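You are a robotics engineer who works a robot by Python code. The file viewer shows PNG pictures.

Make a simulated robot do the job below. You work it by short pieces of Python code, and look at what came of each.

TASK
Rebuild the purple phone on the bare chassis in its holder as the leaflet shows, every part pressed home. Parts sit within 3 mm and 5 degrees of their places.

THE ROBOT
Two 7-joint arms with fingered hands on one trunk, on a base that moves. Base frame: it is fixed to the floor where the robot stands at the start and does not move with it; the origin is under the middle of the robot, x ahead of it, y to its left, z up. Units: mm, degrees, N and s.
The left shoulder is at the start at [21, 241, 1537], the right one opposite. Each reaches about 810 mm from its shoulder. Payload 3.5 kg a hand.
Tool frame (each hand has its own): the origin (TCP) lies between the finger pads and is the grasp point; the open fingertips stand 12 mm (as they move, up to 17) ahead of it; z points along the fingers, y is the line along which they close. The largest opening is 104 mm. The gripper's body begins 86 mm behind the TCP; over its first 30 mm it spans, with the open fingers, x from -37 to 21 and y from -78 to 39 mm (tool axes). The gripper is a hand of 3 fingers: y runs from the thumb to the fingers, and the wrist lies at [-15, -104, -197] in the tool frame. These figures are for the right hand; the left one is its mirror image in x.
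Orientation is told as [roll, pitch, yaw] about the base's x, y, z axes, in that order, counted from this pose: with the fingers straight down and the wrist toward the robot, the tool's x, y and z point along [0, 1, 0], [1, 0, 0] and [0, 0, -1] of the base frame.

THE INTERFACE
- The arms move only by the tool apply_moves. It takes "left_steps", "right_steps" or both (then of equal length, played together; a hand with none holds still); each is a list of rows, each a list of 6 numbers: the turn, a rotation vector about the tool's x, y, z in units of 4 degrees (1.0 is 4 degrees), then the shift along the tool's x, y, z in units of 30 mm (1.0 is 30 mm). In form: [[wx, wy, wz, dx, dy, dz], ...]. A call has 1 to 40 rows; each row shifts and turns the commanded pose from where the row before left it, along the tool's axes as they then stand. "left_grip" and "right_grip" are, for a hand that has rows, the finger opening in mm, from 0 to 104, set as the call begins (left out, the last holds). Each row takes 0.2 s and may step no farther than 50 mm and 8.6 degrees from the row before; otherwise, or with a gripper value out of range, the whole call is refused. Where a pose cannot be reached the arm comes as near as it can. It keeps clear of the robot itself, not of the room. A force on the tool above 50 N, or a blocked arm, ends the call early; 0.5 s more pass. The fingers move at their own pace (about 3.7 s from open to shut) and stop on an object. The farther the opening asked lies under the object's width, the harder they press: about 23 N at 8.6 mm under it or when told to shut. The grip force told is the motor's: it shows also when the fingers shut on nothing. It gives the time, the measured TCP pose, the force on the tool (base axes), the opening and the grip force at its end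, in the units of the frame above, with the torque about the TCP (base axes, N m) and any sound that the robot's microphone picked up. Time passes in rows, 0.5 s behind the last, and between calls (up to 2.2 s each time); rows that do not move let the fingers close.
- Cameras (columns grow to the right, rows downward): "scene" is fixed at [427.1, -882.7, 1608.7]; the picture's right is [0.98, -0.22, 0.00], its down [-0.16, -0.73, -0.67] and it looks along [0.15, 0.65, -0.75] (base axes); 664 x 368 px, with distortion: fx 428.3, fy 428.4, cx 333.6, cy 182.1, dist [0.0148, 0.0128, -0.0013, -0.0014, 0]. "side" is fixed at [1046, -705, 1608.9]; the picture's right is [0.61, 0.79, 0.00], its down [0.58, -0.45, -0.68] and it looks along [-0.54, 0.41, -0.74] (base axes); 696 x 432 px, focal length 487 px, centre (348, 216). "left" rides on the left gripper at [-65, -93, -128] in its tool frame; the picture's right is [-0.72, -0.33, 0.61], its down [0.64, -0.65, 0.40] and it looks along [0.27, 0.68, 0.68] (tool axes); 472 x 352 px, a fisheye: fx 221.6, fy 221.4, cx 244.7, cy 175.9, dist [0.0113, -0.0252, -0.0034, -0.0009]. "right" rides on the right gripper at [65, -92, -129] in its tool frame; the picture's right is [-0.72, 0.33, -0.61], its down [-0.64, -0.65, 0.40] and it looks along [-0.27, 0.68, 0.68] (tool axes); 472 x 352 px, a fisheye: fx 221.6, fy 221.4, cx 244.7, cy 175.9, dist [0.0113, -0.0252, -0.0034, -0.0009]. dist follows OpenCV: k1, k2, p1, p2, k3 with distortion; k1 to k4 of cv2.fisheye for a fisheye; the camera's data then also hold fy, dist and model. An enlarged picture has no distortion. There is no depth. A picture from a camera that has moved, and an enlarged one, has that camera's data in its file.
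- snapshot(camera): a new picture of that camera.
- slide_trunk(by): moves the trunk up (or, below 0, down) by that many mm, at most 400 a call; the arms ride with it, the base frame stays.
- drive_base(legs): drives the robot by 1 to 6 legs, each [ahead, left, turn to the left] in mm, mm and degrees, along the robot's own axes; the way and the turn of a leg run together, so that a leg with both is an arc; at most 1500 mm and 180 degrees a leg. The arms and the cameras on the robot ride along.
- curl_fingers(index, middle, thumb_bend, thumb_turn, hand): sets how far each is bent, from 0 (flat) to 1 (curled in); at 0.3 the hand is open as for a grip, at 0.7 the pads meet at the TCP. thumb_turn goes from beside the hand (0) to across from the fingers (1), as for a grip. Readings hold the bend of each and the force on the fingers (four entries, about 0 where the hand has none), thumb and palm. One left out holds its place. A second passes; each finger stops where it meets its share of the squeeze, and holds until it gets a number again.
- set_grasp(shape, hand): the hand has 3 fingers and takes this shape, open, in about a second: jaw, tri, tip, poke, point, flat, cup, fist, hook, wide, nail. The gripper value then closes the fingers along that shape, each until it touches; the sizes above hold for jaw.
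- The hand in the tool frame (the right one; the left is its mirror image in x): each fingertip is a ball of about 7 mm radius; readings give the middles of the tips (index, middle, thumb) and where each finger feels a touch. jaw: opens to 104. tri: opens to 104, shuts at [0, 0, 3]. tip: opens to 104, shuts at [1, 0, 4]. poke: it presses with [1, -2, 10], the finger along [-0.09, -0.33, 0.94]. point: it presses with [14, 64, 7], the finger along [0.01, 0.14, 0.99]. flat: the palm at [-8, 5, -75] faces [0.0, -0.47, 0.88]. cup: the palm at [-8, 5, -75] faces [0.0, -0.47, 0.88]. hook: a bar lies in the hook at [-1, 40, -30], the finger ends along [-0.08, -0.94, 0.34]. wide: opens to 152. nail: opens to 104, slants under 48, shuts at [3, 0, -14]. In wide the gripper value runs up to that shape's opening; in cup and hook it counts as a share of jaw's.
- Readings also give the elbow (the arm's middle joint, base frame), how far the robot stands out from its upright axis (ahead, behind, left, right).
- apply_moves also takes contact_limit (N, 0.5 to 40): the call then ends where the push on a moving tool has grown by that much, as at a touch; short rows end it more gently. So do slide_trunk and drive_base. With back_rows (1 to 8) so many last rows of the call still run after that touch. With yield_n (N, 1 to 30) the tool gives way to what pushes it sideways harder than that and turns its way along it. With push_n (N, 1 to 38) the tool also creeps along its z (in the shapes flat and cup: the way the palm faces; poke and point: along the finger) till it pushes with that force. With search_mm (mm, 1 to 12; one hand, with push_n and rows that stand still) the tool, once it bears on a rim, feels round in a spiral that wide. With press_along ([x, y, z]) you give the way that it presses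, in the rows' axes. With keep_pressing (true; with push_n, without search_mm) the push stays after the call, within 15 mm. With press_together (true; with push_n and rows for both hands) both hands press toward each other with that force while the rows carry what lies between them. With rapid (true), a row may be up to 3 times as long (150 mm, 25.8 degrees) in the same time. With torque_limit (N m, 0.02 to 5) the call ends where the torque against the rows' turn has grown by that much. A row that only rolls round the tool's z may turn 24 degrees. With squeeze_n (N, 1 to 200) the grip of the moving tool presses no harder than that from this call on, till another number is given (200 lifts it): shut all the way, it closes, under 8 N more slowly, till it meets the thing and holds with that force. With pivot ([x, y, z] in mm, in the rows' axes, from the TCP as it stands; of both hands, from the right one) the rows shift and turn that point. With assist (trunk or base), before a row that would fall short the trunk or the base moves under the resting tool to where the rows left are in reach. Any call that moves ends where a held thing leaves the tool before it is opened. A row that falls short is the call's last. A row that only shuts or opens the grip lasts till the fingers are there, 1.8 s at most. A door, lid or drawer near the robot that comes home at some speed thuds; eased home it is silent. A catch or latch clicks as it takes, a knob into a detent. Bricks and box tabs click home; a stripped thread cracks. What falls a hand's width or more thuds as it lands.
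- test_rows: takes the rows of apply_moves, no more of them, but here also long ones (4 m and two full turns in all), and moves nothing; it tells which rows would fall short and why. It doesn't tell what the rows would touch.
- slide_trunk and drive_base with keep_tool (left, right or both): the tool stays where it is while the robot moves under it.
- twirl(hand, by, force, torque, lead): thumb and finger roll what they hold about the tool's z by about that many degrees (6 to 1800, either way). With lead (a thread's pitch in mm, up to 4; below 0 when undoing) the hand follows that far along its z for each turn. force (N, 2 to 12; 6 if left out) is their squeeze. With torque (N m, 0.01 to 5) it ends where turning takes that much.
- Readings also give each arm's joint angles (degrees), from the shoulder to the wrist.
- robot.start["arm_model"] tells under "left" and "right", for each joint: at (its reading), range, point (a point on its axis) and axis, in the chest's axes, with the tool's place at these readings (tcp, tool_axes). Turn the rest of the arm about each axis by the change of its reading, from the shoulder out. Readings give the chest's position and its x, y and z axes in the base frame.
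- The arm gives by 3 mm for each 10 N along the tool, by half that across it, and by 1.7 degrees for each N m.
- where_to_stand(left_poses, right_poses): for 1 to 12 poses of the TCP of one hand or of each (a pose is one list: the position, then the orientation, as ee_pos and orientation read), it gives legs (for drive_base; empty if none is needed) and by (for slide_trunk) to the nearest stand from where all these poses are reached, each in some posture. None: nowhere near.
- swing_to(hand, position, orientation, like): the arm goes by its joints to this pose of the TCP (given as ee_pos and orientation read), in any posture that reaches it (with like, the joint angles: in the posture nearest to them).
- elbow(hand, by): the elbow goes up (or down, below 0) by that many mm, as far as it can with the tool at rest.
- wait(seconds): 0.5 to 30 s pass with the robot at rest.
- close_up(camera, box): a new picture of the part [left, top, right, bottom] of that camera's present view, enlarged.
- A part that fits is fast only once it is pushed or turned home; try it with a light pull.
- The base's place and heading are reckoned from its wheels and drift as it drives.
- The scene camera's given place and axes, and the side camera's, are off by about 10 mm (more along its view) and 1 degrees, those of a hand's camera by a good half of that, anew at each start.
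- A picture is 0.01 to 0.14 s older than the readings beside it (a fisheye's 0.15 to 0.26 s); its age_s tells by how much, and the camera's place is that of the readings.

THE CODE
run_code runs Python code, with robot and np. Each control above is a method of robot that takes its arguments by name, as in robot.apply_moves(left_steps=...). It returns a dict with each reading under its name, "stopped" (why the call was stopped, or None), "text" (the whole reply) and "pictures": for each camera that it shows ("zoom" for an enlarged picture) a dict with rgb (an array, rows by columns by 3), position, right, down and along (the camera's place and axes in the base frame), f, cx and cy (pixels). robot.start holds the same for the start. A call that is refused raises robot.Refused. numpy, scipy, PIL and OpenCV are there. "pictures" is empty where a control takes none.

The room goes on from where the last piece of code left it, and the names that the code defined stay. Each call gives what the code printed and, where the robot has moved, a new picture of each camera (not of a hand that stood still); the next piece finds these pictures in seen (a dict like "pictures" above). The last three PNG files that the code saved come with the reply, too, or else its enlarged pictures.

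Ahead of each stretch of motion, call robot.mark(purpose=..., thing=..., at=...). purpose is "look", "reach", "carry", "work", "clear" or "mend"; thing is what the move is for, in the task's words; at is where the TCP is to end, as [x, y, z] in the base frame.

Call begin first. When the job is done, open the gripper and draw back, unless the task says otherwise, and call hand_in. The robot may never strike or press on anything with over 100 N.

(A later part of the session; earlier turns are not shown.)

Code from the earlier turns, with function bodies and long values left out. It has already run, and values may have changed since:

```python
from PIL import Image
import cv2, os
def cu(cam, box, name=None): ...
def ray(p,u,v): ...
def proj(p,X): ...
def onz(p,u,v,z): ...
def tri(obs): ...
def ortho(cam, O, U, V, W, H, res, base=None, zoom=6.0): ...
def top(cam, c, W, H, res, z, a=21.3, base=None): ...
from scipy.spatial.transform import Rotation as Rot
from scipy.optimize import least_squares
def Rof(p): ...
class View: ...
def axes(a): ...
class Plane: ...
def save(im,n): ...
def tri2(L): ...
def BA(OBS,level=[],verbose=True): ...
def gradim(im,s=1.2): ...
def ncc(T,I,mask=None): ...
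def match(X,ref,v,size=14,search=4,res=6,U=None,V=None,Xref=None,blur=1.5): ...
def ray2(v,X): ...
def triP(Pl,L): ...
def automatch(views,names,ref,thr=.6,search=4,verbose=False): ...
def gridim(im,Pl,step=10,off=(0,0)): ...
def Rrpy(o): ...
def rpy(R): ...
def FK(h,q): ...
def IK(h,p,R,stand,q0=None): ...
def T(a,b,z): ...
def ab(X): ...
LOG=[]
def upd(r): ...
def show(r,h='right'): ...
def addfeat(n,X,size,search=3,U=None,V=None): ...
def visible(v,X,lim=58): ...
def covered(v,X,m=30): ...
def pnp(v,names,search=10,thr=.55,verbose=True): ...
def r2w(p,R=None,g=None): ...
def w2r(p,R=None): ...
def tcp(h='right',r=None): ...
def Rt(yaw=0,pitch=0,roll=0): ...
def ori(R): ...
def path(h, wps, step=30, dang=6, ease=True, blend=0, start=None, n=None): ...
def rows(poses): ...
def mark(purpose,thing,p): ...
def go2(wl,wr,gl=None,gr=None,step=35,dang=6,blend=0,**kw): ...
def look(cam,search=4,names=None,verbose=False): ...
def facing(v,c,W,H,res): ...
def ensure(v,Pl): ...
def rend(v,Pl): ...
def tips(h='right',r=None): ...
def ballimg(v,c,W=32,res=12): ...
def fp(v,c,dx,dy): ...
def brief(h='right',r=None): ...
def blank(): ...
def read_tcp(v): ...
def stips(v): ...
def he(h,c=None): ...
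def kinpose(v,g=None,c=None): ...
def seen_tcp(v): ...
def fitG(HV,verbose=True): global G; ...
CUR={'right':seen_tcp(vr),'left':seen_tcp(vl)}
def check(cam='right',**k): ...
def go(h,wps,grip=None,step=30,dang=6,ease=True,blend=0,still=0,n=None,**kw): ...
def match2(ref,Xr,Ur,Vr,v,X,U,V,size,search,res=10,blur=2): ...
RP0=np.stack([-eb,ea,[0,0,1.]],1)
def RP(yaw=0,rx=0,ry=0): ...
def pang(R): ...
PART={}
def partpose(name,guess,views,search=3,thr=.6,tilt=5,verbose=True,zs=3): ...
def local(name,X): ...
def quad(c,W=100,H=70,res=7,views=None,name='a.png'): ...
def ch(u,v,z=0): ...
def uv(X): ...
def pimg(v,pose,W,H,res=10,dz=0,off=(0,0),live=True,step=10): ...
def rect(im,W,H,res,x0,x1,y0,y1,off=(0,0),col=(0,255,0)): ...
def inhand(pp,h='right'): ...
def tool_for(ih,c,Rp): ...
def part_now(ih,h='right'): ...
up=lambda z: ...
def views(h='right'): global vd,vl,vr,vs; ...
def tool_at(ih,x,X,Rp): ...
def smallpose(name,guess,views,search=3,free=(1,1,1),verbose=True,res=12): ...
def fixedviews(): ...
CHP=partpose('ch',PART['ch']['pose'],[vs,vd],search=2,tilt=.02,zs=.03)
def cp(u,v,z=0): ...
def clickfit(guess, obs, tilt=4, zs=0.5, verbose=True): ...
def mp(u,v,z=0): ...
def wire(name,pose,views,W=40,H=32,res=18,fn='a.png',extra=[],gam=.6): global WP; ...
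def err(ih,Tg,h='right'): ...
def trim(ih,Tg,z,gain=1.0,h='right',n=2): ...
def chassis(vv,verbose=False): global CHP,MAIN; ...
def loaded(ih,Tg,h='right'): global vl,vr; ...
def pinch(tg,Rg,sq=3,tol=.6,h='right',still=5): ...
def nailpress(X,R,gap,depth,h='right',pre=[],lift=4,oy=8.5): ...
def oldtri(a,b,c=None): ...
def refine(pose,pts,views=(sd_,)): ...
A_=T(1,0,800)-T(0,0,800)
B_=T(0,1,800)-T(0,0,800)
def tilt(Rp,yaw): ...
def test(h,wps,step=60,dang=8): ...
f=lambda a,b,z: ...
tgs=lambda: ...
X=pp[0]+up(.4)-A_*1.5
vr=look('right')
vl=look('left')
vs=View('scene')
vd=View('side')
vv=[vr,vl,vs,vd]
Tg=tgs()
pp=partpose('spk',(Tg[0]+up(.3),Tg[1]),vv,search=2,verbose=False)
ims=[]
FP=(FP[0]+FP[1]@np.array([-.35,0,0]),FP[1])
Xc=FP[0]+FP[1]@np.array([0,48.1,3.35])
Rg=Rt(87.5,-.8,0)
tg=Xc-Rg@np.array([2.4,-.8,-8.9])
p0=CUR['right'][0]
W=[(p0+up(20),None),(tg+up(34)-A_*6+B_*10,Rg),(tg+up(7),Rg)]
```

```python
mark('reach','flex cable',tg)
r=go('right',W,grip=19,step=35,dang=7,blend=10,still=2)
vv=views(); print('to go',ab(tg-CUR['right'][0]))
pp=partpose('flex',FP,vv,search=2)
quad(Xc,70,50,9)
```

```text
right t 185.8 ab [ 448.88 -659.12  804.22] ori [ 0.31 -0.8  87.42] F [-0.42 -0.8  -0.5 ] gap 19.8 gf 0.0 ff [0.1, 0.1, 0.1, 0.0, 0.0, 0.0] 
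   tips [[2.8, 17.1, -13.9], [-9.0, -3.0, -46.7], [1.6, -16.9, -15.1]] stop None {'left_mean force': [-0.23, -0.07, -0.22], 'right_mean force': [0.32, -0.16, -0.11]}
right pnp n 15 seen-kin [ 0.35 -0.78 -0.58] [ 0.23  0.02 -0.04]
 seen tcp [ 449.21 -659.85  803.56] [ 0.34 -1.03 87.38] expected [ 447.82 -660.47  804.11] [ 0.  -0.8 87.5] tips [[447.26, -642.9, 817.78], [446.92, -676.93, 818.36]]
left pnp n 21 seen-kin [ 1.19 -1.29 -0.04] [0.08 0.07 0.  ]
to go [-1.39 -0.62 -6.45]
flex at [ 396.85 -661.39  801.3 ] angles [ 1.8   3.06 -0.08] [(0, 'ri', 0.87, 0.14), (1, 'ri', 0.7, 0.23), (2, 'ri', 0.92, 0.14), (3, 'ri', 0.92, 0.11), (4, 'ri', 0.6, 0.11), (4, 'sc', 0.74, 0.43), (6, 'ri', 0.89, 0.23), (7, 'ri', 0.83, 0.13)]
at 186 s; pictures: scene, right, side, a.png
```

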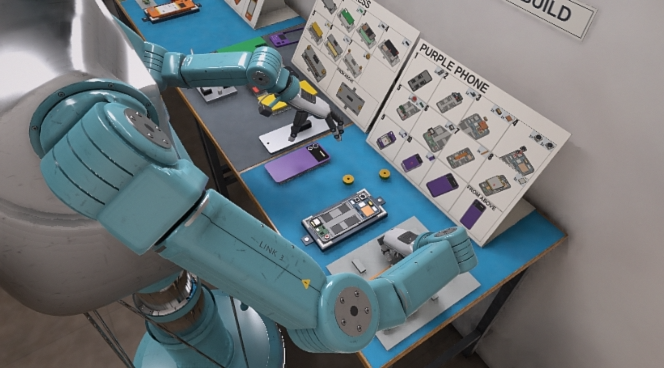

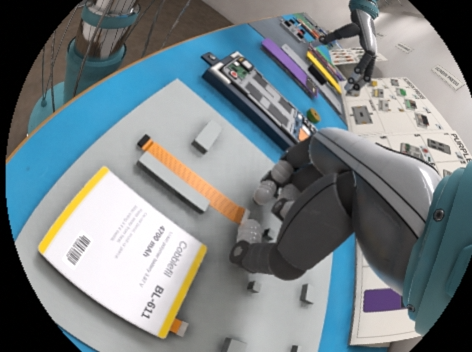

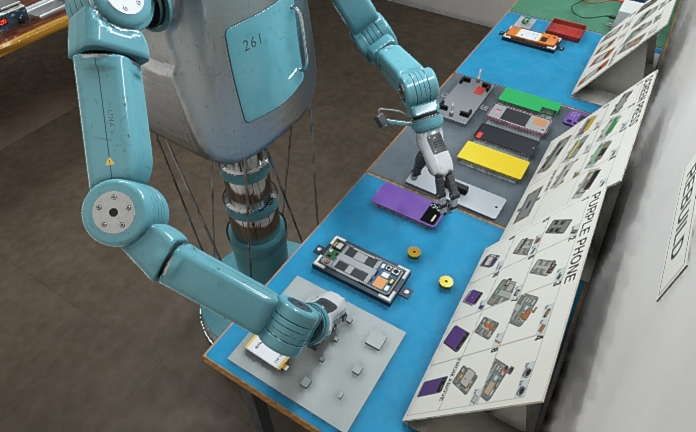

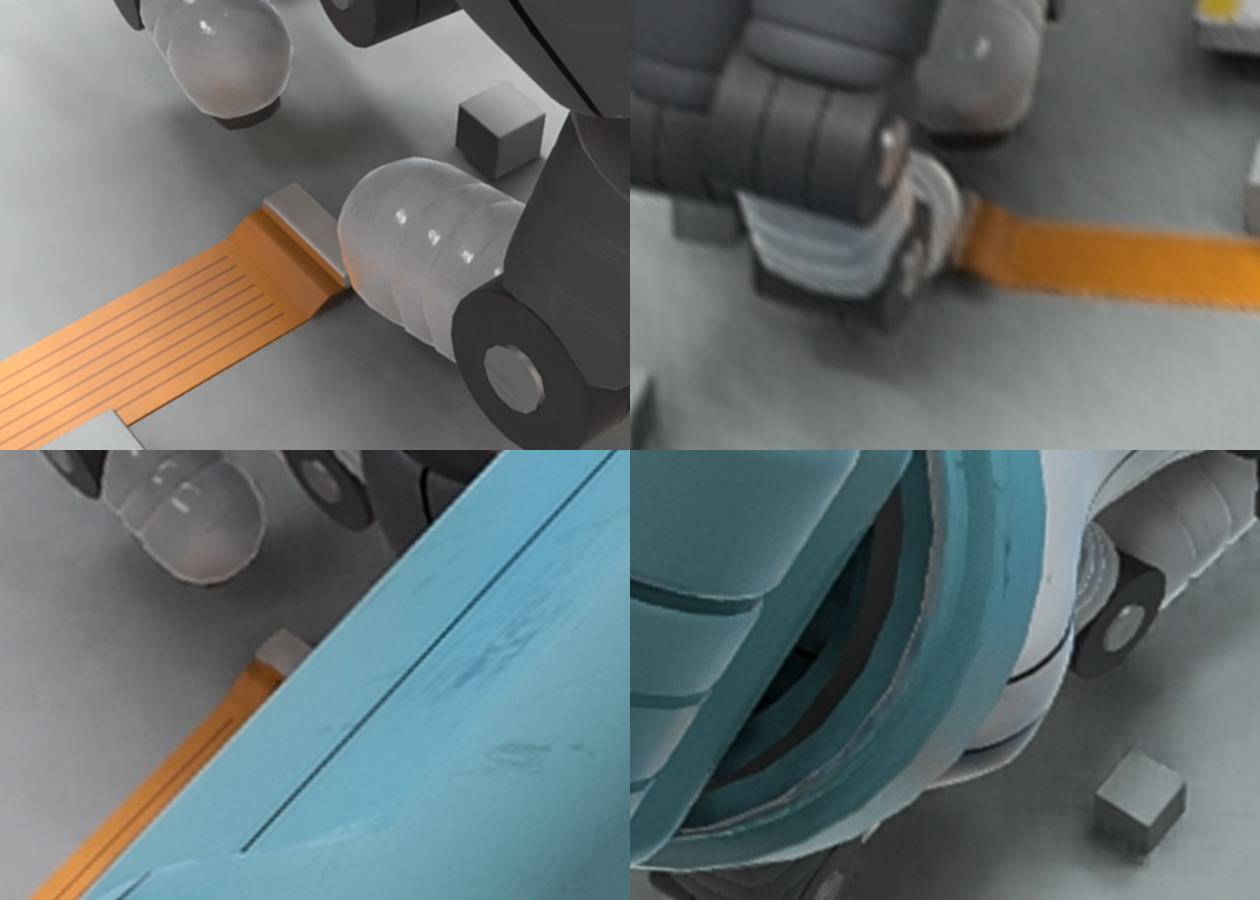

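```python
Rg=Rt(86.5,-1.0,0); tg=Xc-Rg@np.array([1.3,-.8,-8.9]); print(ab(tg))
r=go('right',[(tg,Rg)],n=3,still=2); vr=check('right'); d=tg-CUR['right'][0]; print(ab(d))
if np.abs(ab(d)).max()<.7: r=go('right',[],grip=0,still=5,squeeze_n=6)
else: r=go('right',[(tg,None)],n=1,grip=0,still=5,squeeze_n=6)
vv=views()
quad(Xc-A_*40,140,90,5,views=[vr,vl],name='a.png'); quad(Xc,40,30,16,views=[vr,vl],name='b.png')
```

```text
[ 446.74 -660.42  797.12]
right t 186.9 ab [ 445.46 -660.82  796.92] ori [ 0.01 -0.6  86.92] F [-0.72 -0.47 -0.1 ] gap 19.8 gf 0.2 ff [0.1, 0.0, 0.0, 0.0, 0.0, 0.0] 
   tips [[2.8, 17.1, -13.9], [-9.0, -3.0, -46.7], [1.6, -16.9, -15.1]] stop None {'left_mean force': [-0.58, 0.51, -0.1], 'right_mean force': [-0.03, 0.02, -0.39]}
right pnp n 14 seen-kin [ 0.53 -0.09 -0.23] [ 0.08 -0.12 -0.08]
 seen tcp [ 445.99 -660.92  796.72] [-0.1  -0.69 86.84] expected [ 446.74 -660.42  797.12] [ 0.  -1.  86.5] tips [[444.11, -643.86, 810.81], [443.43, -677.89, 811.61]]
[0.74 0.51 0.4 ]
right t 188.6 ab [ 447.24 -660.63  796.72] ori [ 0.01 -0.6  86.92] F [0.83 0.75 0.6 ] gap 9.9 gf 6.4 ff [5.6, 0.0, 0.0, 0.0, 5.7, 0.0] 
   tips [[2.9, 10.4, -12.7], [-9.0, -2.3, -54.6], [3.0, -13.7, -15.2]] stop None {'left_mean force': [0.02, 0.0, 0.0], 'right_mean force': [-0.17, -0.2, 0.4], 'right_touch': [[0.3, 5.7, -8.7], None, [1.2, -8.4, -7.8]]}
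right pnp n 14 seen-kin [0.32 0.21 0.51] [ 0.09 -0.14 -0.08]
 seen tcp [ 447.57 -660.43  797.26] [-0.12 -0.69 86.85] expected [ 446.74 -660.42  797.12] [-0.1  -0.69 86.84] tips [[445.21, -650.04, 810.07], [443.78, -674.12, 812.28]]
left pnp n 21 seen-kin [ 1.18 -1.24 -0.07] [0.08 0.07 0.  ]
at 189 s; pictures: scene, right, side, a.png, b.png
```

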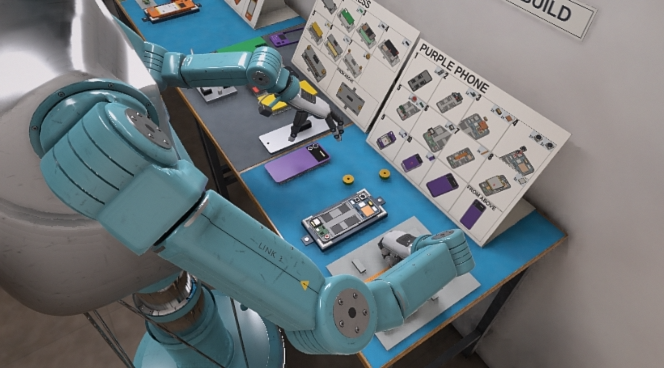

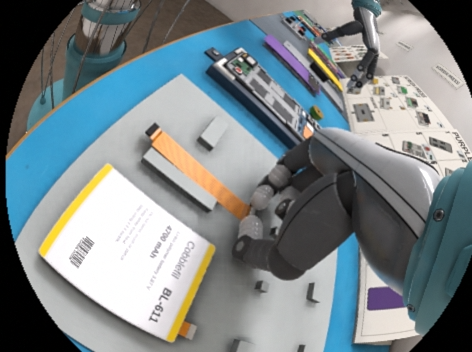

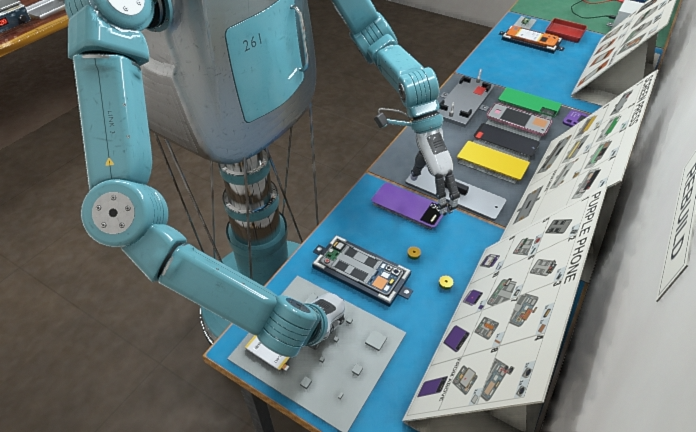

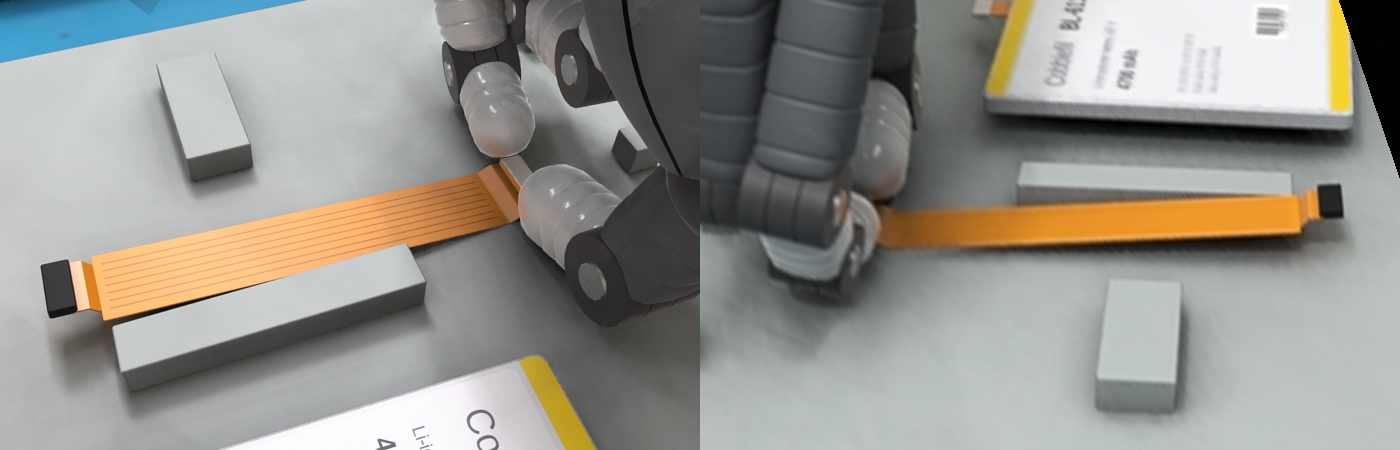

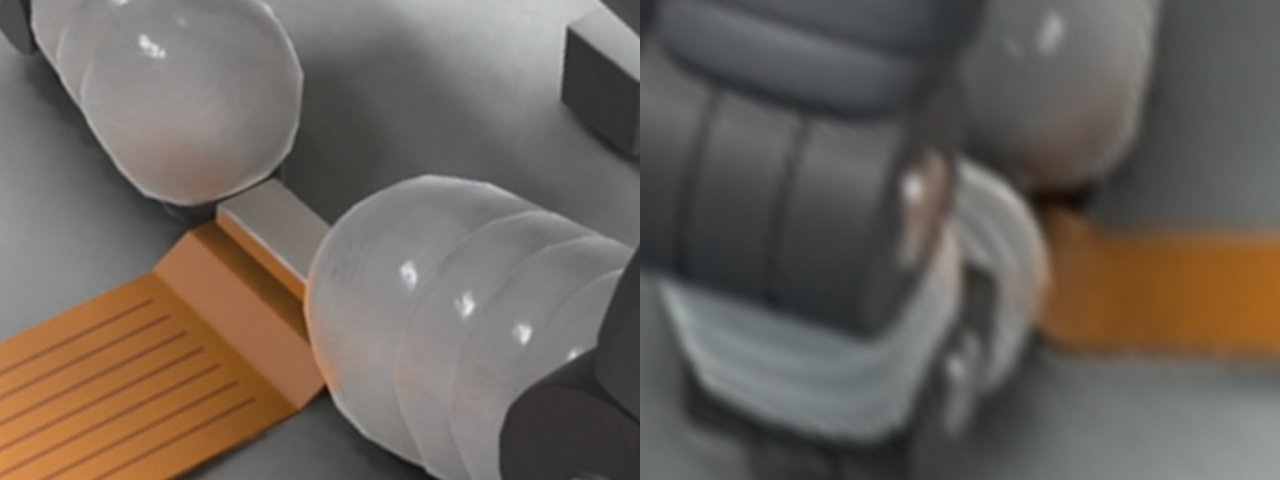

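```python
mark('carry','flex cable',cp(0,38,-4))
p0=CUR['right'][0]
r=go('right',[(p0+up(25)+B_*3,None)],step=8,still=2)
vv=views()
Rq=RP(0,-5,0); g=(Xc+(CUR['right'][0]-p0)-Rq@np.array([0,48.1,3.35]),Rq)
wire('flex',g,vv[:2],W=120,H=50,res=12); im=np.array(Image.open('a.png')); save(np.vstack([im[:,:1440],im[:,1440:]]),'a.png')
```

```text
right t 190.1 ab [ 447.94 -657.37  822.12] ori [ 0.01 -0.6  86.92] F [-1.02  0.4  -0.1 ] gap 9.9 gf 5.7 ff [5.2, 0.0, 0.0, 0.1, 5.2, 0.0] 
   tips [[2.9, 10.4, -12.7], [-8.6, -2.3, -58.5], [3.0, -13.7, -15.2]] stop None {'left_mean force': [-0.47, 0.01, 0.73], 'right_mean force': [0.26, -0.06, 0.12], 'right_touch': [[1.3, 5.9, -6.9], None, [1.1, -9.2, -8.0]]}
right pnp n 16 seen-kin [-0.21 -0.09  0.78] [ 0.07 -0.15 -0.08]
 seen tcp [ 447.74 -657.48  822.93] [-0.13 -0.68 86.84] expected [ 447.57 -657.43  822.26] [-0.12 -0.69 86.85] tips [[445.38, -647.08, 835.75], [443.95, -671.17, 837.96]]
left pnp n 21 seen-kin [ 1.17 -1.25 -0.07] [0.08 0.08 0.  ]
at 190 s; pictures: scene, right, side, a.png
```

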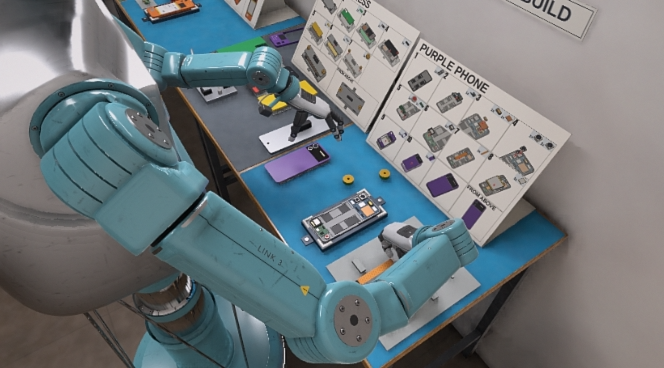

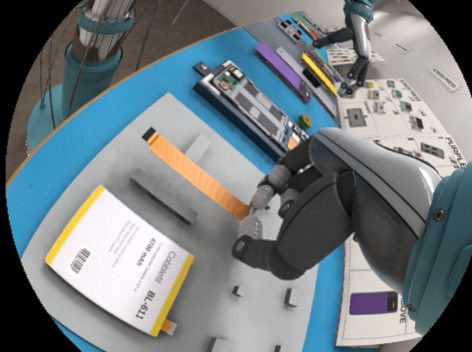

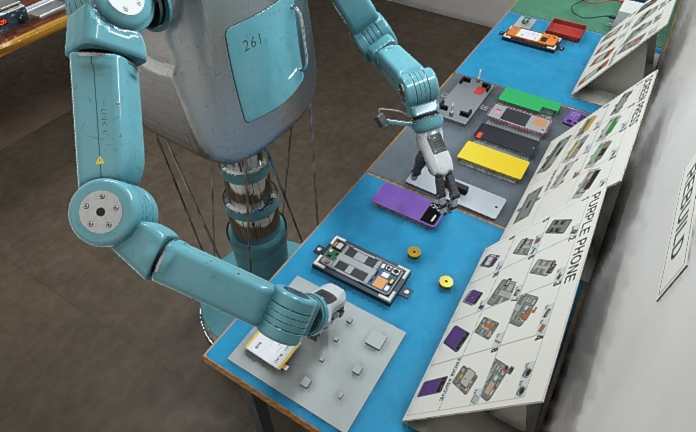

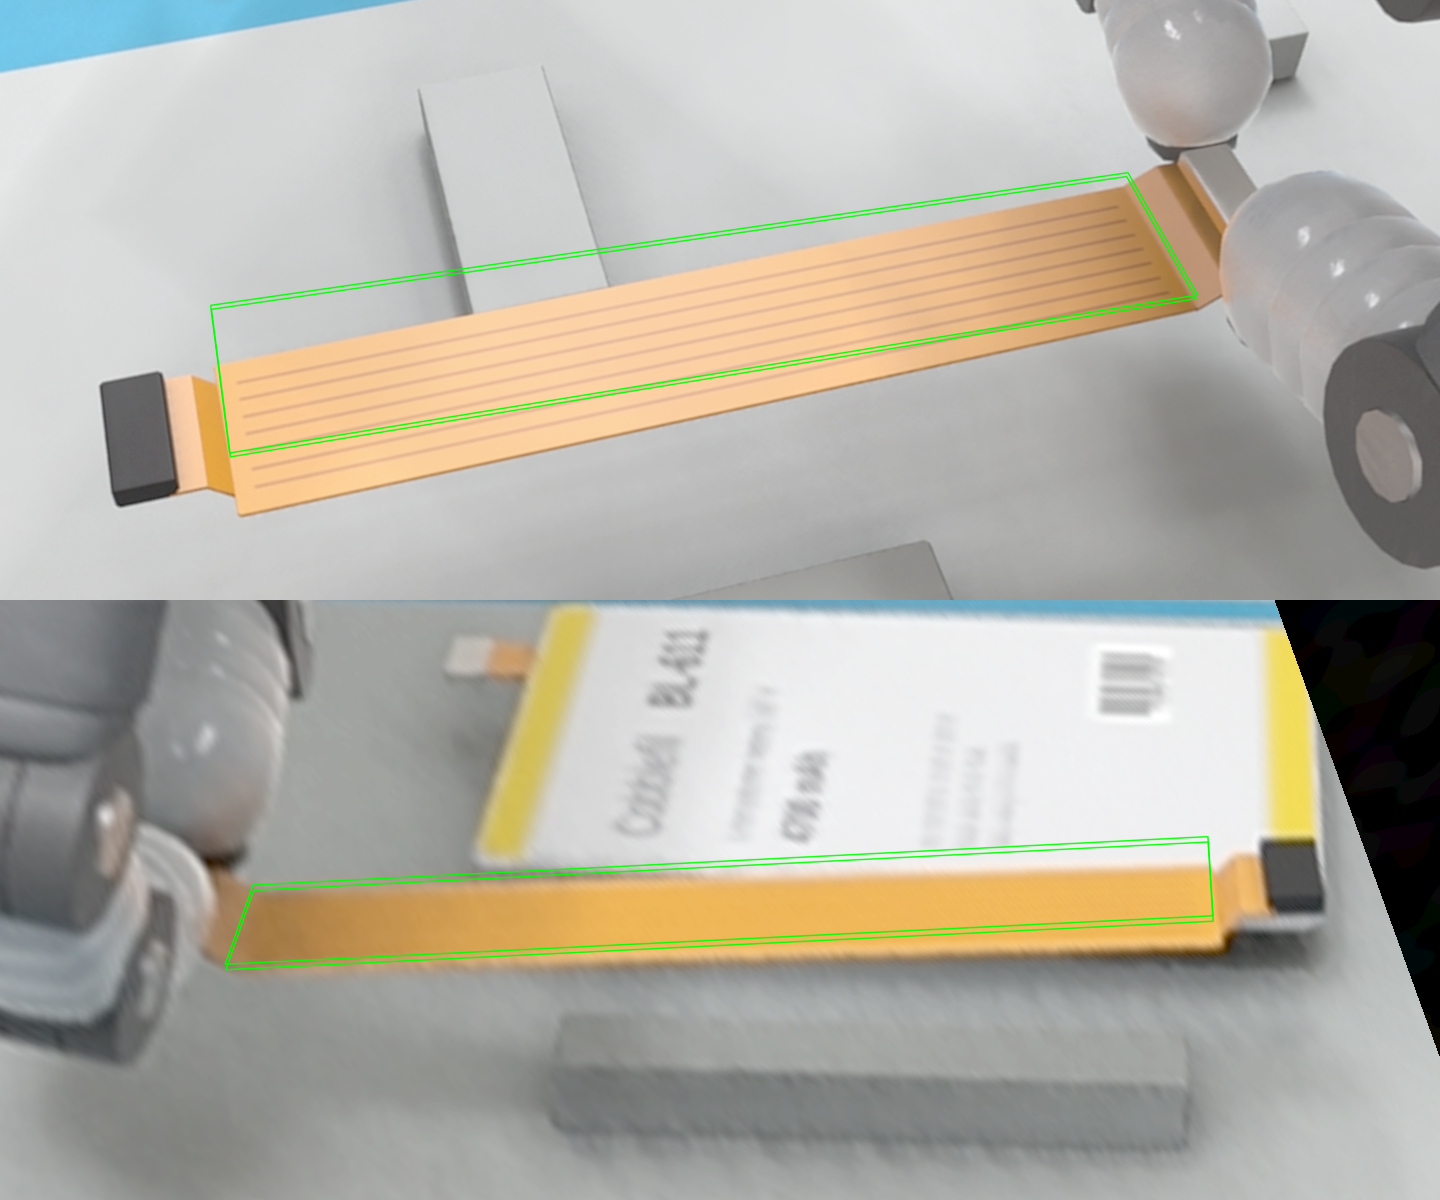

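```python
obs=[(vr,WP[0],(214,364),(-7.5,-40.6,0)),(vr,WP[0],(239,513),(7.5,-40.6,0)),(vr,WP[0],(1128,185),(-7.5,41,0)),(vr,WP[0],(1198,308),(7.5,41,0)),
(vl,WP[1],(1226,344),(-7.5,-40.6,0)),(vl,WP[1],(1216,267),(7.5,-40.6,0)),(vl,WP[1],(229,368),(-7.5,41,0)),(vl,WP[1],(253,292),(7.5,41,0))]
pp=clickfit(g,obs,zs=3); pp2=partpose('flex',pp,vv,search=1.5)
IH=inhand(pp); chassis(vv,True)
tgf=lambda:(cp(-.25,-12.2,.5),CHP[1]); Tg=tgf()
pt,Rt_=tool_for(IH,*Tg); print(ab(pt),ori(Rt_))
ims=[]
for v in (vs,vd):
    im=np.ascontiguousarray(pimg(v,(cp(0,-12.2,.8),CHP[1]),30,110,res=13,step=5))
    for R_ in ((-7.75,7.25,-40.6,41),(-7.75,7.25,45.8,50.4),(-5.75,5.25,-49,-44.4)): rect(im,30,110,13,*R_)
    ims.append(np.rot90(im,-1))
save(np.vstack(ims),'a.png')
```

```text
fit ab [ 396.66 -660.07  830.12] angles [-2.71  0.86  1.35] res [-0.05 -0.08 -0.11  0.06 -0.24 -0.04 -0.    0.02 -0.47  0.02 -0.43  0.03  0.29 -0.01  0.25 -0.08]
flex at [ 396.46 -658.77  827.95] angles [-5.64  0.07  2.93] [(0, 'ri', 0.79, 1.38), (0, 'sc', 0.82, 0.17), (1, 'ri', 0.69, 1.18), (2, 'ri', 0.93, 0.19), (2, 'sc', 0.94, 0.12), (3, 'ri', 0.92, 0.09), (3, 'sc', 0.98, 0.08), (6, 'ri', 0.85, 0.17), (6, 'sc', 0.8, 0.19), (7, 'ri', 0.75, 0.12)]
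ch at [ 430.21 -498.65  815.63] angles [-0.02 -0.02 -0.07] [(0, 'ri', 0.83, 0.06), (0, 'le', 0.98, 0.06), (0, 'sc', 0.98, 0.07), (0, 'si', 0.98, 0.05), (1, 'ri', 0.88, 0.06), (1, 'le', 0.99, 0.05), (1, 'sc', 0.98, 0.11), (1, 'si', 0.99, 0.05), (5, 'ri', 0.82, 0.16), (5, 'le', 0.99, 0.03), (5, 'sc', 0.98, 0.06), (5, 'si', 0.97, 0.04), (6, 'le', 0.98, 0.06), (6, 'sc', 0.98, 0.12), (6, 'si', 0.98, 0.05), (7, 'ri', 0.79, 0.11), (7, 'le', 0.99, 0.06), (7, 'sc', 0.99, 0.12), (7, 'si', 0.98, 0.05), (8, 'le', 0.99, 0.06), (8, 'sc', 0.98, 0.09), (8, 'si', 0.99, 0.05)]
chassis [ 0.13 -0.4   0.09] [-0.02 -0.02 -0.07]
[ 469.42 -497.17  811.33] [-2.88 -0.01 85.41]
at 190 s; pictures: a.png
```

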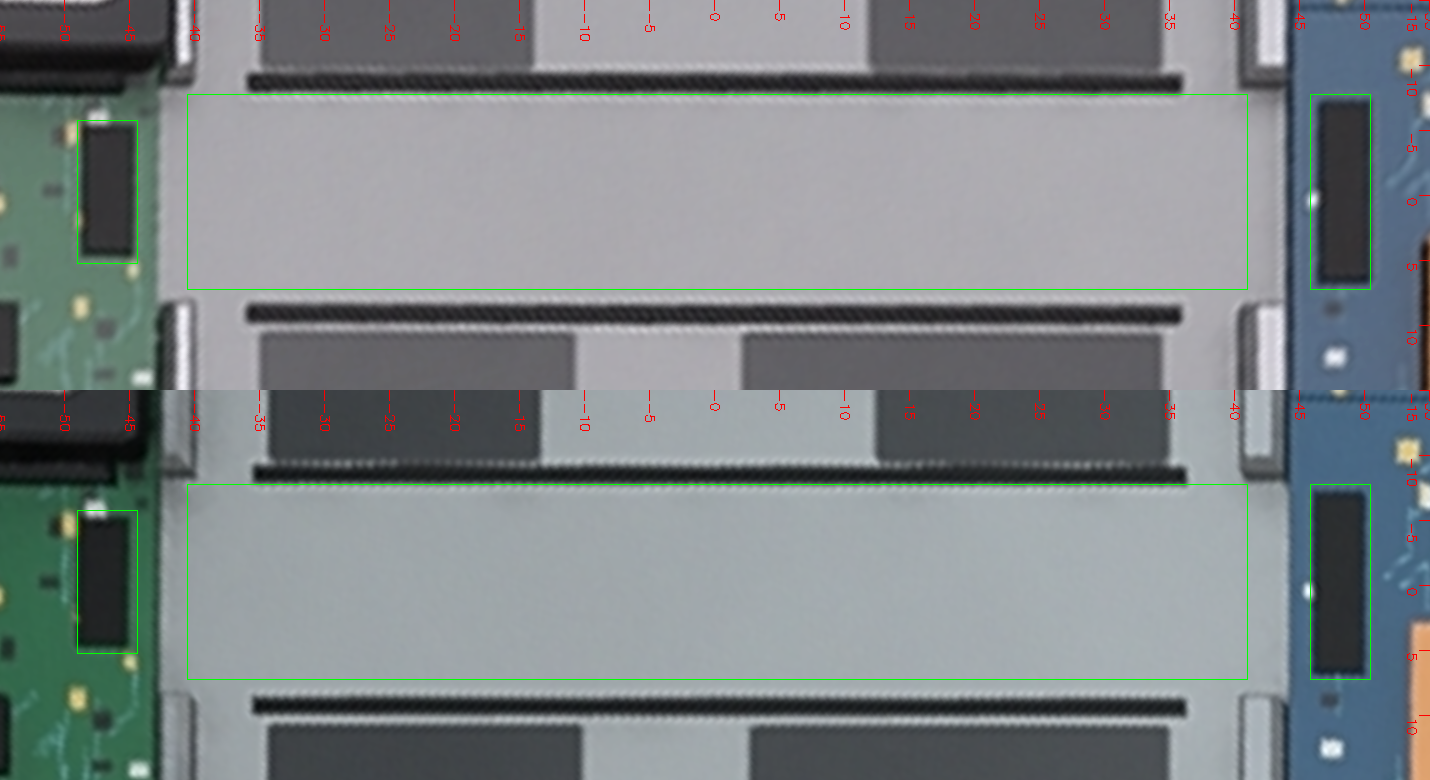

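```python
tgf=lambda:(cp(-.05,-12.2,.5),CHP[1]); Tg=tgf()
pt,Rt_=tool_for(IH,*Tg); p0=CUR['right'][0]
mark('carry','flex cable',pt)
r=go('right',[(p0+up(8)+B_*25,None),(pt+up(16)-B_*12,Rt_),(pt+up(5.5),Rt_)],step=25,dang=3,blend=8,still=2)
vv=views(); err(IH,Tg); pp=part_now(IH)
def fwire(pp,vv,extra=[]):
    global WP
    ims=[]; WP=[]
    for v in vv:
        Pl=facing(v,pp[0],110,34 if v.cam in('left',) else 50,13); WP.append(Pl); im=np.ascontiguousarray(rend(v,Pl))
        for (c,R),col in [(pp,(0,255,0))]+[(e,(255,0,0)) for e in extra]:
            for x0,x1,y0,y1,z in ((-7.5,7.5,-40.6,41,0),(-7.5,7.5,45.8,50.4,3.35),(-5.5,5.5,-49,-44.4,2.7)):
                q=Pl.px(np.array([c+R@np.array(x) for x in ((x0,y0,z),(x1,y0,z),(x1,y1,z),(x0,y1,z))]),v)
                cv2.polylines(im,[np.round((q-.5)*16).astype(np.int32)],True,col,1,cv2.LINE_AA,4)
        ims.append(im)
    save(np.vstack(ims),'a.png')
fwire(pp,vv[:2]); quad(pp[0]+pp[1]@np.array([0,-42,0]),40,30,14,views=vv[2:],name='b.png')
```

```text
right t 192.8 ab [ 468.86 -497.15  817.51] ori [-2.89 -0.1  85.22] F [-0.9   0.99 -0.5 ] gap 9.8 gf 6.3 ff [5.1, 0.0, 0.0, 0.0, 5.4, 0.0] 
   tips [[2.9, 10.4, -12.7], [-8.6, -2.3, -58.5], [3.0, -13.7, -15.2]] stop None {'left_mean force': [0.2, -0.17, -0.18], 'right_mean force': [0.18, 0.34, -0.03], 'right_touch': [[1.0, 5.8, -7.9], None, [2.2, -8.8, -7.9]]}
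right pnp n 11 seen-kin [-0.29  0.26 -0.17] [ 0.18 -0.02 -0.12]
 seen tcp [ 468.53 -496.9   817.29] [-2.9  -0.28 85.1 ] expected [ 469.42 -497.37  816.83] [-2.88 -0.01 85.41] tips [[465.89, -486.29, 829.87], [463.6, -510.3, 832.25]]
left pnp n 21 seen-kin [ 1.07 -1.27 -0.01] [0.08 0.08 0.  ]
  off (u,v,z) [-0.73 -0.89  5.92] ang [ 0.01  0.24 -0.38]
at 193 s; pictures: scene, right, side, a.png, b.png
```

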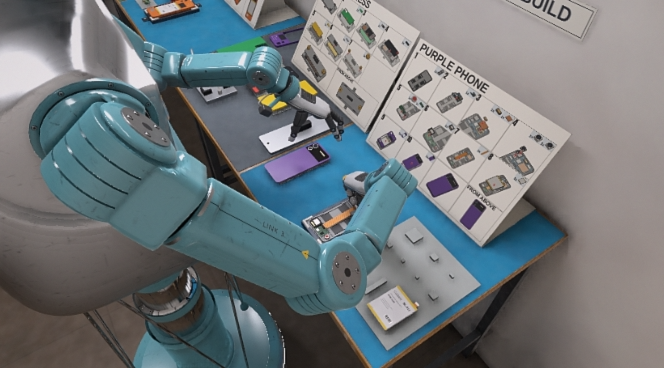

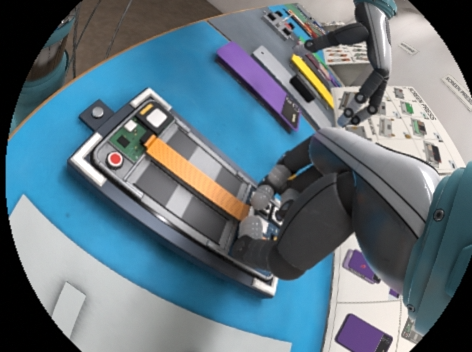

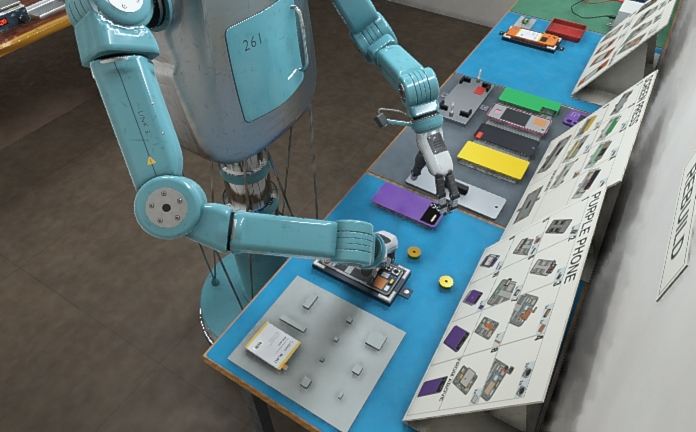

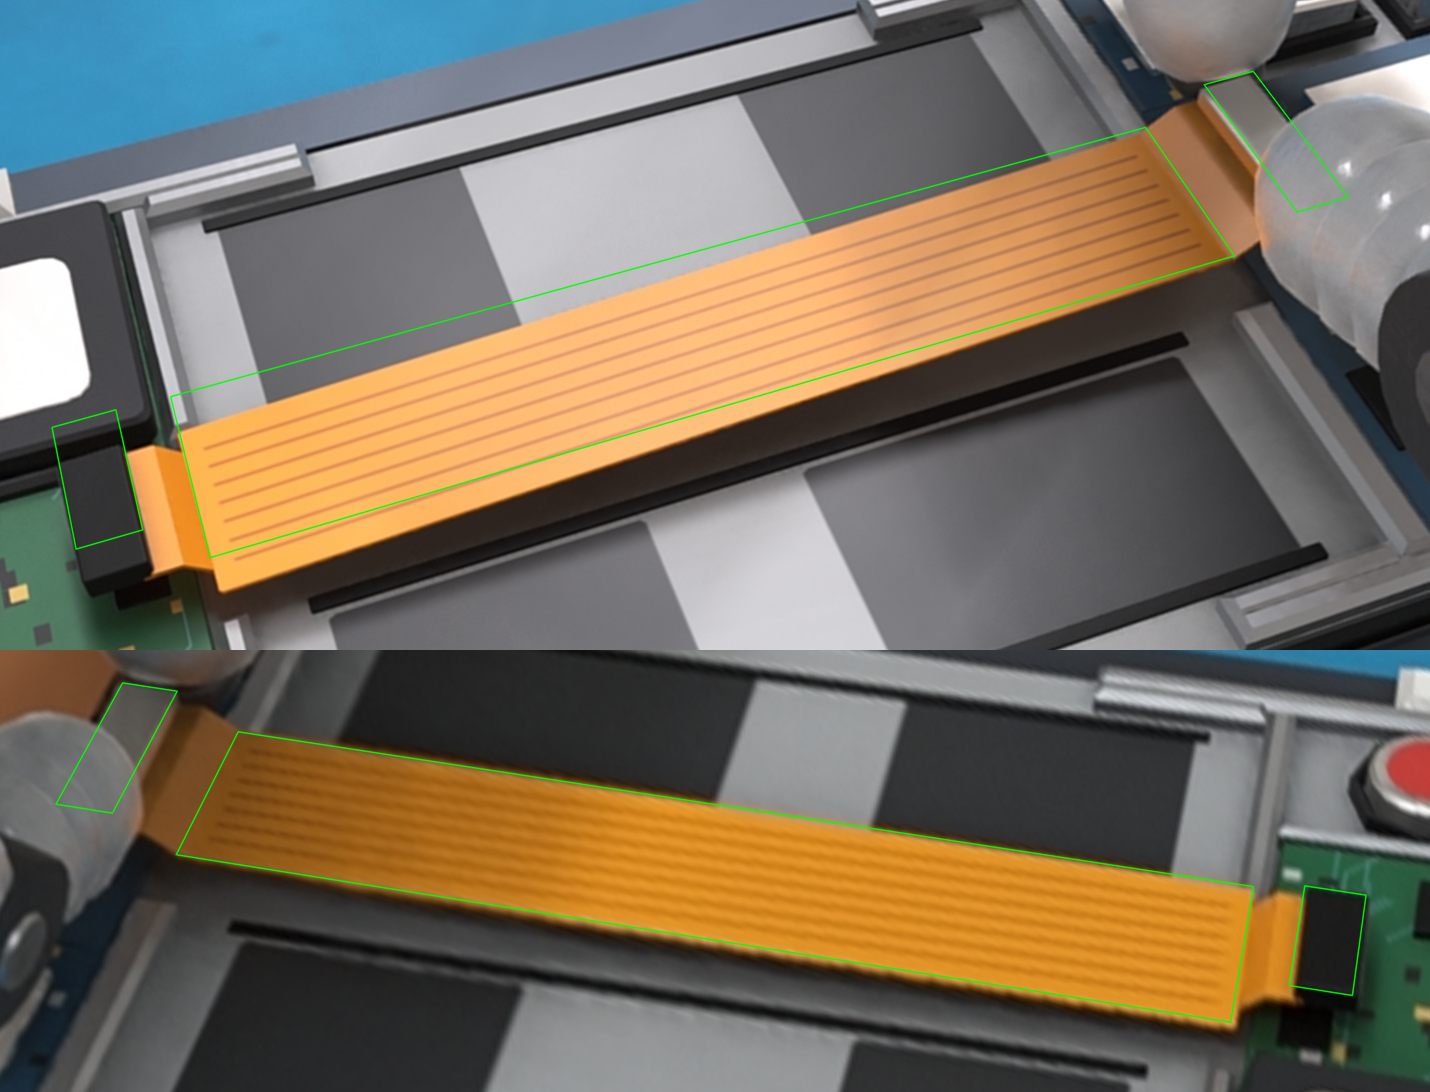

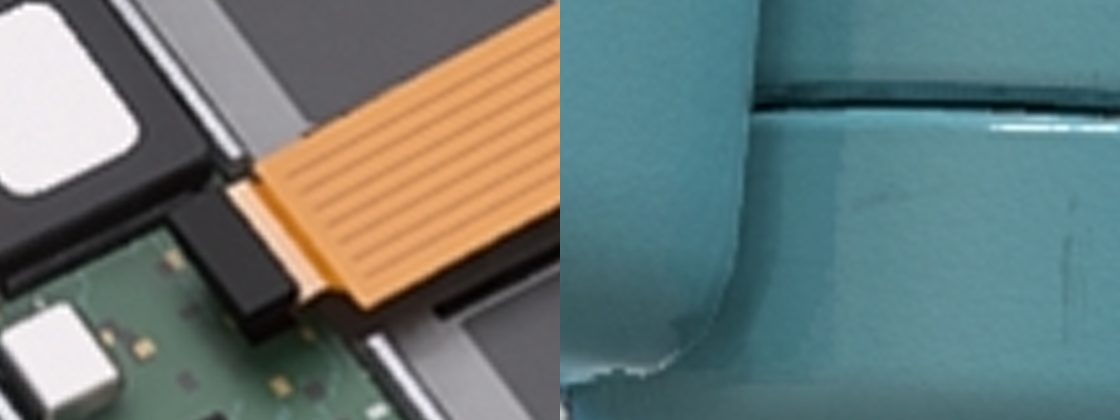

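```python
def flexpose(g,vv,verbose=True):
    c,R=g
    for it in range(3):
        E=[]
        for v in vv:
            Pl=Plane(c,30,100,10,U=R[:,0],V=-R[:,1]); im=(rend(v,Pl) if it==0 else Pl.img(v)).astype(np.float32)
            o=cv2.GaussianBlur(im[...,0]-im[...,2],(0,0),1.0)
            W_=lambda x,y:c+R@np.array([x,y,0])
            ed={}
            for y in (-37,-30,-20,-10,0,10,20,30,36):
                row=o[int(500-y*10)-8:int(500-y*10)+8].mean(0); m=np.median(row[130:170])
                if m<50: continue
                for sg in(-1,1):
                    i=150
                    while 0<i<299 and row[i]>m*.55: i+=sg
                    if not 0<i<299: continue
                    x=(i-sg*(m*.55-row[i])/(row[i-sg]-row[i])+.5)/10-15; ed[y,sg]=x
                    E.append((v,W_(x,y),np.array([7.5*sg,y,-.1]),np.array([0,1.,0])))
            for sg in(-1,1):
                if (-37,sg) not in ed: continue
                x=ed[-37,sg]-sg*.9; col=o[:,int((x+15)*10)-3:int((x+15)*10)+3].mean(1); m=np.median(col[840:870]); i=870
                while i<999 and col[i]>m*.55: i+=1
                y=50-(i-(m*.55-col[i])/(col[i-1]-col[i])+.5)/10
                if abs(y+40.6)<2: E.append((v,W_(x,y),np.array([6.6*sg,-40.6,-.1]),np.array([1.,0,0])))
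        def pose(z): return c+z[3:],Rot.from_rotvec(np.radians(z[:3])).as_matrix()@R
        def f(z):
            cc,RR=pose(z); out=[]
            for v,Y,x,d in E:
                o_=v.pose()[1]; n=np.cross(Y-o_,RR@d); n/=np.linalg.norm(n); out.append((cc+RR@x-o_)@n/.1)
            return np.r_[out,z[:3]/5,z[3:]/3]
        z=least_squares(f,np.zeros(6),loss='soft_l1',f_scale=1.5).x; e=f(z)[:-6]*.1; c,R=pose(z)
    if verbose:
        print('flex n',len(E),'med',np.median(abs(e)).round(2),'ang',pang(R))
        for y in(48,-47): print('   end',y,RP0.T@(c+R@np.array([0,y,0])-Tg[0]-Tg[1]@np.array([0,y,0])))
    return c,R
chassis(vv); Tg=tgf(); pp=flexpose(pp,vv[:2])
```

```text
chassis [ 0.18 -0.45  0.08] [-0.02 -0.02 -0.07]
flex n 40 med 0.11 ang [ 1.34 -0.86  0.67]
   end 48 [-0.42 -1.14  5.91]
   end -47 [ 0.84 -1.11  3.66]
at 193 s; pictures: 3348_zoom.png, 3349_zoom.png
```

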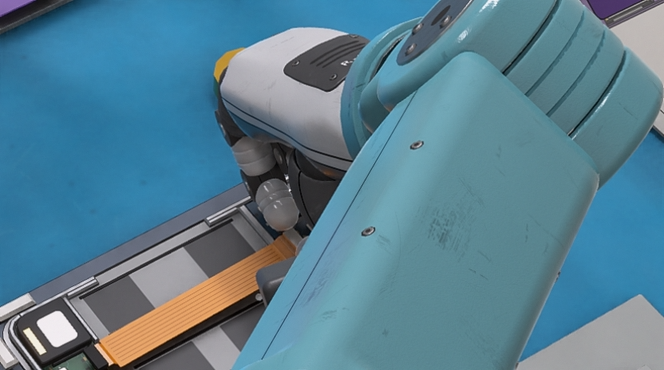

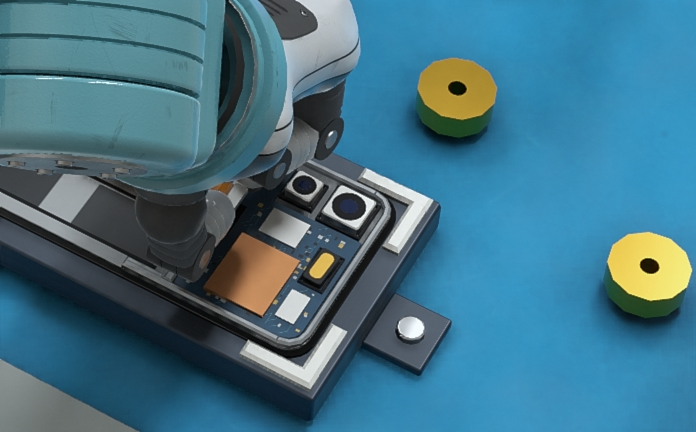

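```python
IH=inhand(pp); pt,Rt_=tool_for(IH,Tg[0]+up(2.7),Tg[1]@Rot.from_euler('xyz',[.3,-.5,-.1],degrees=True).as_matrix())
r=go('right',[(pt,Rt_)],n=2,still=2)
vr=check('right'); vl=look('left'); pp=flexpose(part_now(IH),[vr,vl]); blank()
```

```text
right t 193.7 ab [ 470.82 -496.5   815.01] ori [-2.19 -0.5  84.32] F [ 0.19 -0.07  0.5 ] gap 9.8 gf 6.2 ff [5.0, 0.0, 0.0, 0.1, 5.2, 0.1] 
   tips [[2.9, 10.4, -12.7], [-8.6, -2.3, -58.5], [3.0, -13.7, -15.2]] stop None {'left_mean force': [-0.13, -0.19, 0.46], 'right_mean force': [-0.09, -0.55, 0.21], 'right_touch': [[0.8, 5.9, -6.5], None, [1.7, -8.8, -8.3]]}
right pnp n 10 seen-kin [-0.47 -0.92 -1.42] [ 0.18  0.1  -0.06]
 seen tcp [ 470.3  -497.4   813.49] [-2.07 -0.67 84.27] expected [ 469.61 -497.43  814.27] [-1.81 -0.51 84.24] tips [[467.98, -486.86, 826.19], [465.38, -510.85, 828.41]]
left pnp n 20 seen-kin [ 1.19 -1.25 -0.16] [0.09 0.06 0.01]
flex n 40 med 0.1 ang [ 0.92 -0.34 -0.11]
   end 48 [0.01 0.67 2.15]
   end -47 [-0.05  0.68  0.59]
at 194 s; pictures: scene, right, side, a.png
```

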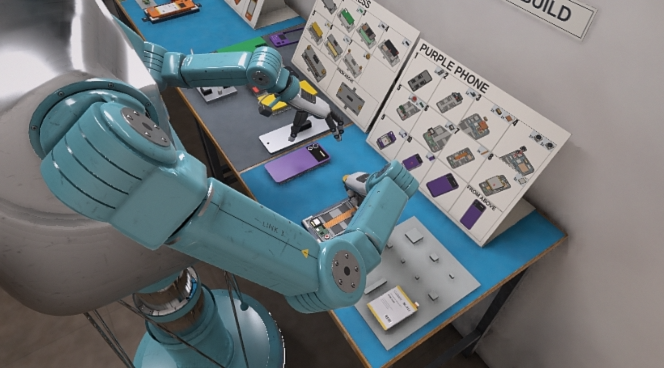

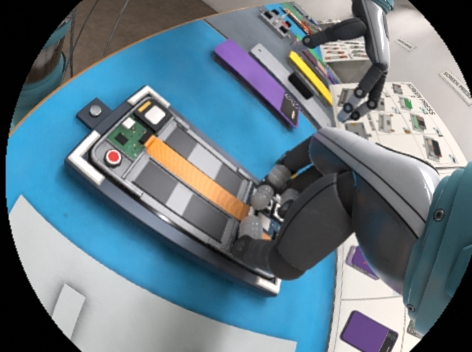

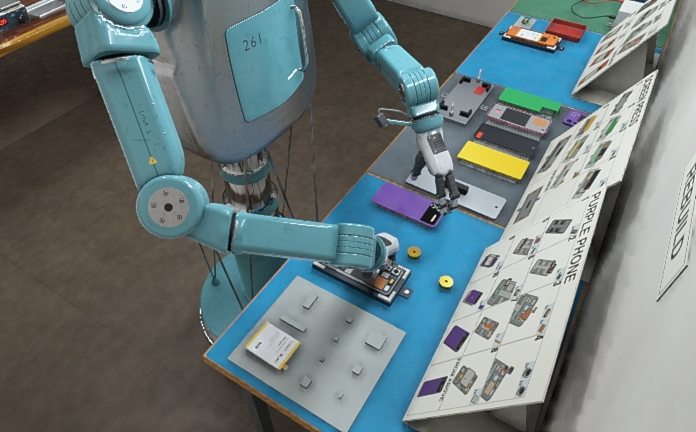

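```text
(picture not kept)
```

```python
r=go('right',[(CUR['right'][0]-A_*.7-up(.7),None)],n=1)
r=go('right',[],grip=16,still=2)
vr=look('right'); vl=look('left'); vs=View('scene'); vd=View('side'); chassis([vr,vl,vs,vd]); Tg=tgf()
pp=flexpose((Tg[0]+up(1),Tg[1]),[vr,vl]); fwire(pp,[vr,vl],extra=[Tg])
```

```text
right t 194.2 ab [ 469.29 -496.56  812.81] ori [-2.19 -0.5  84.32] F [ 0.64 -0.57  0.3 ] gap 9.8 gf 5.9 ff [5.2, 0.0, 0.0, 0.0, 5.1, 0.0] 
   tips [[2.9, 10.4, -12.7], [-8.6, -2.3, -58.5], [3.0, -13.7, -15.2]] stop None {'right_touch': [[1.4, 6.2, -7.5], None, [2.6, -9.0, -7.7]]}
right t 195.6 ab [ 469.07 -496.59  812.81] ori [-2.19 -0.4  84.42] F [ 0.19 -0.07  1.3 ] gap 16.3 gf 0.0 ff [0.0, 0.1, 0.1, 0.0, 0.1, 0.1] 
   tips [[3.4, 16.3, -13.0], [-8.0, -4.7, -48.4], [3.4, -16.6, -15.1]] stop None {'left_mean force': [0.05, -0.02, 0.01], 'right_mean force': [0.23, -0.13, -0.21]}
right pnp n 10 seen-kin [-0.36 -0.93  0.19] [ 0.26  0.05 -0.15]
left pnp n 21 seen-kin [ 1.18 -1.26 -0.05] [0.08 0.08 0.  ]
chassis [ 0.17 -0.42  0.09] [-0.03 -0.02 -0.07]
flex n 40 med 0.1 ang [-0.05 -0.14 -0.4 ]
   end 48 [ 0.39 -0.47  1.11]
   end -47 [-0.15 -0.47  1.15]
at 196 s; pictures: scene, right, side, a.png
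```

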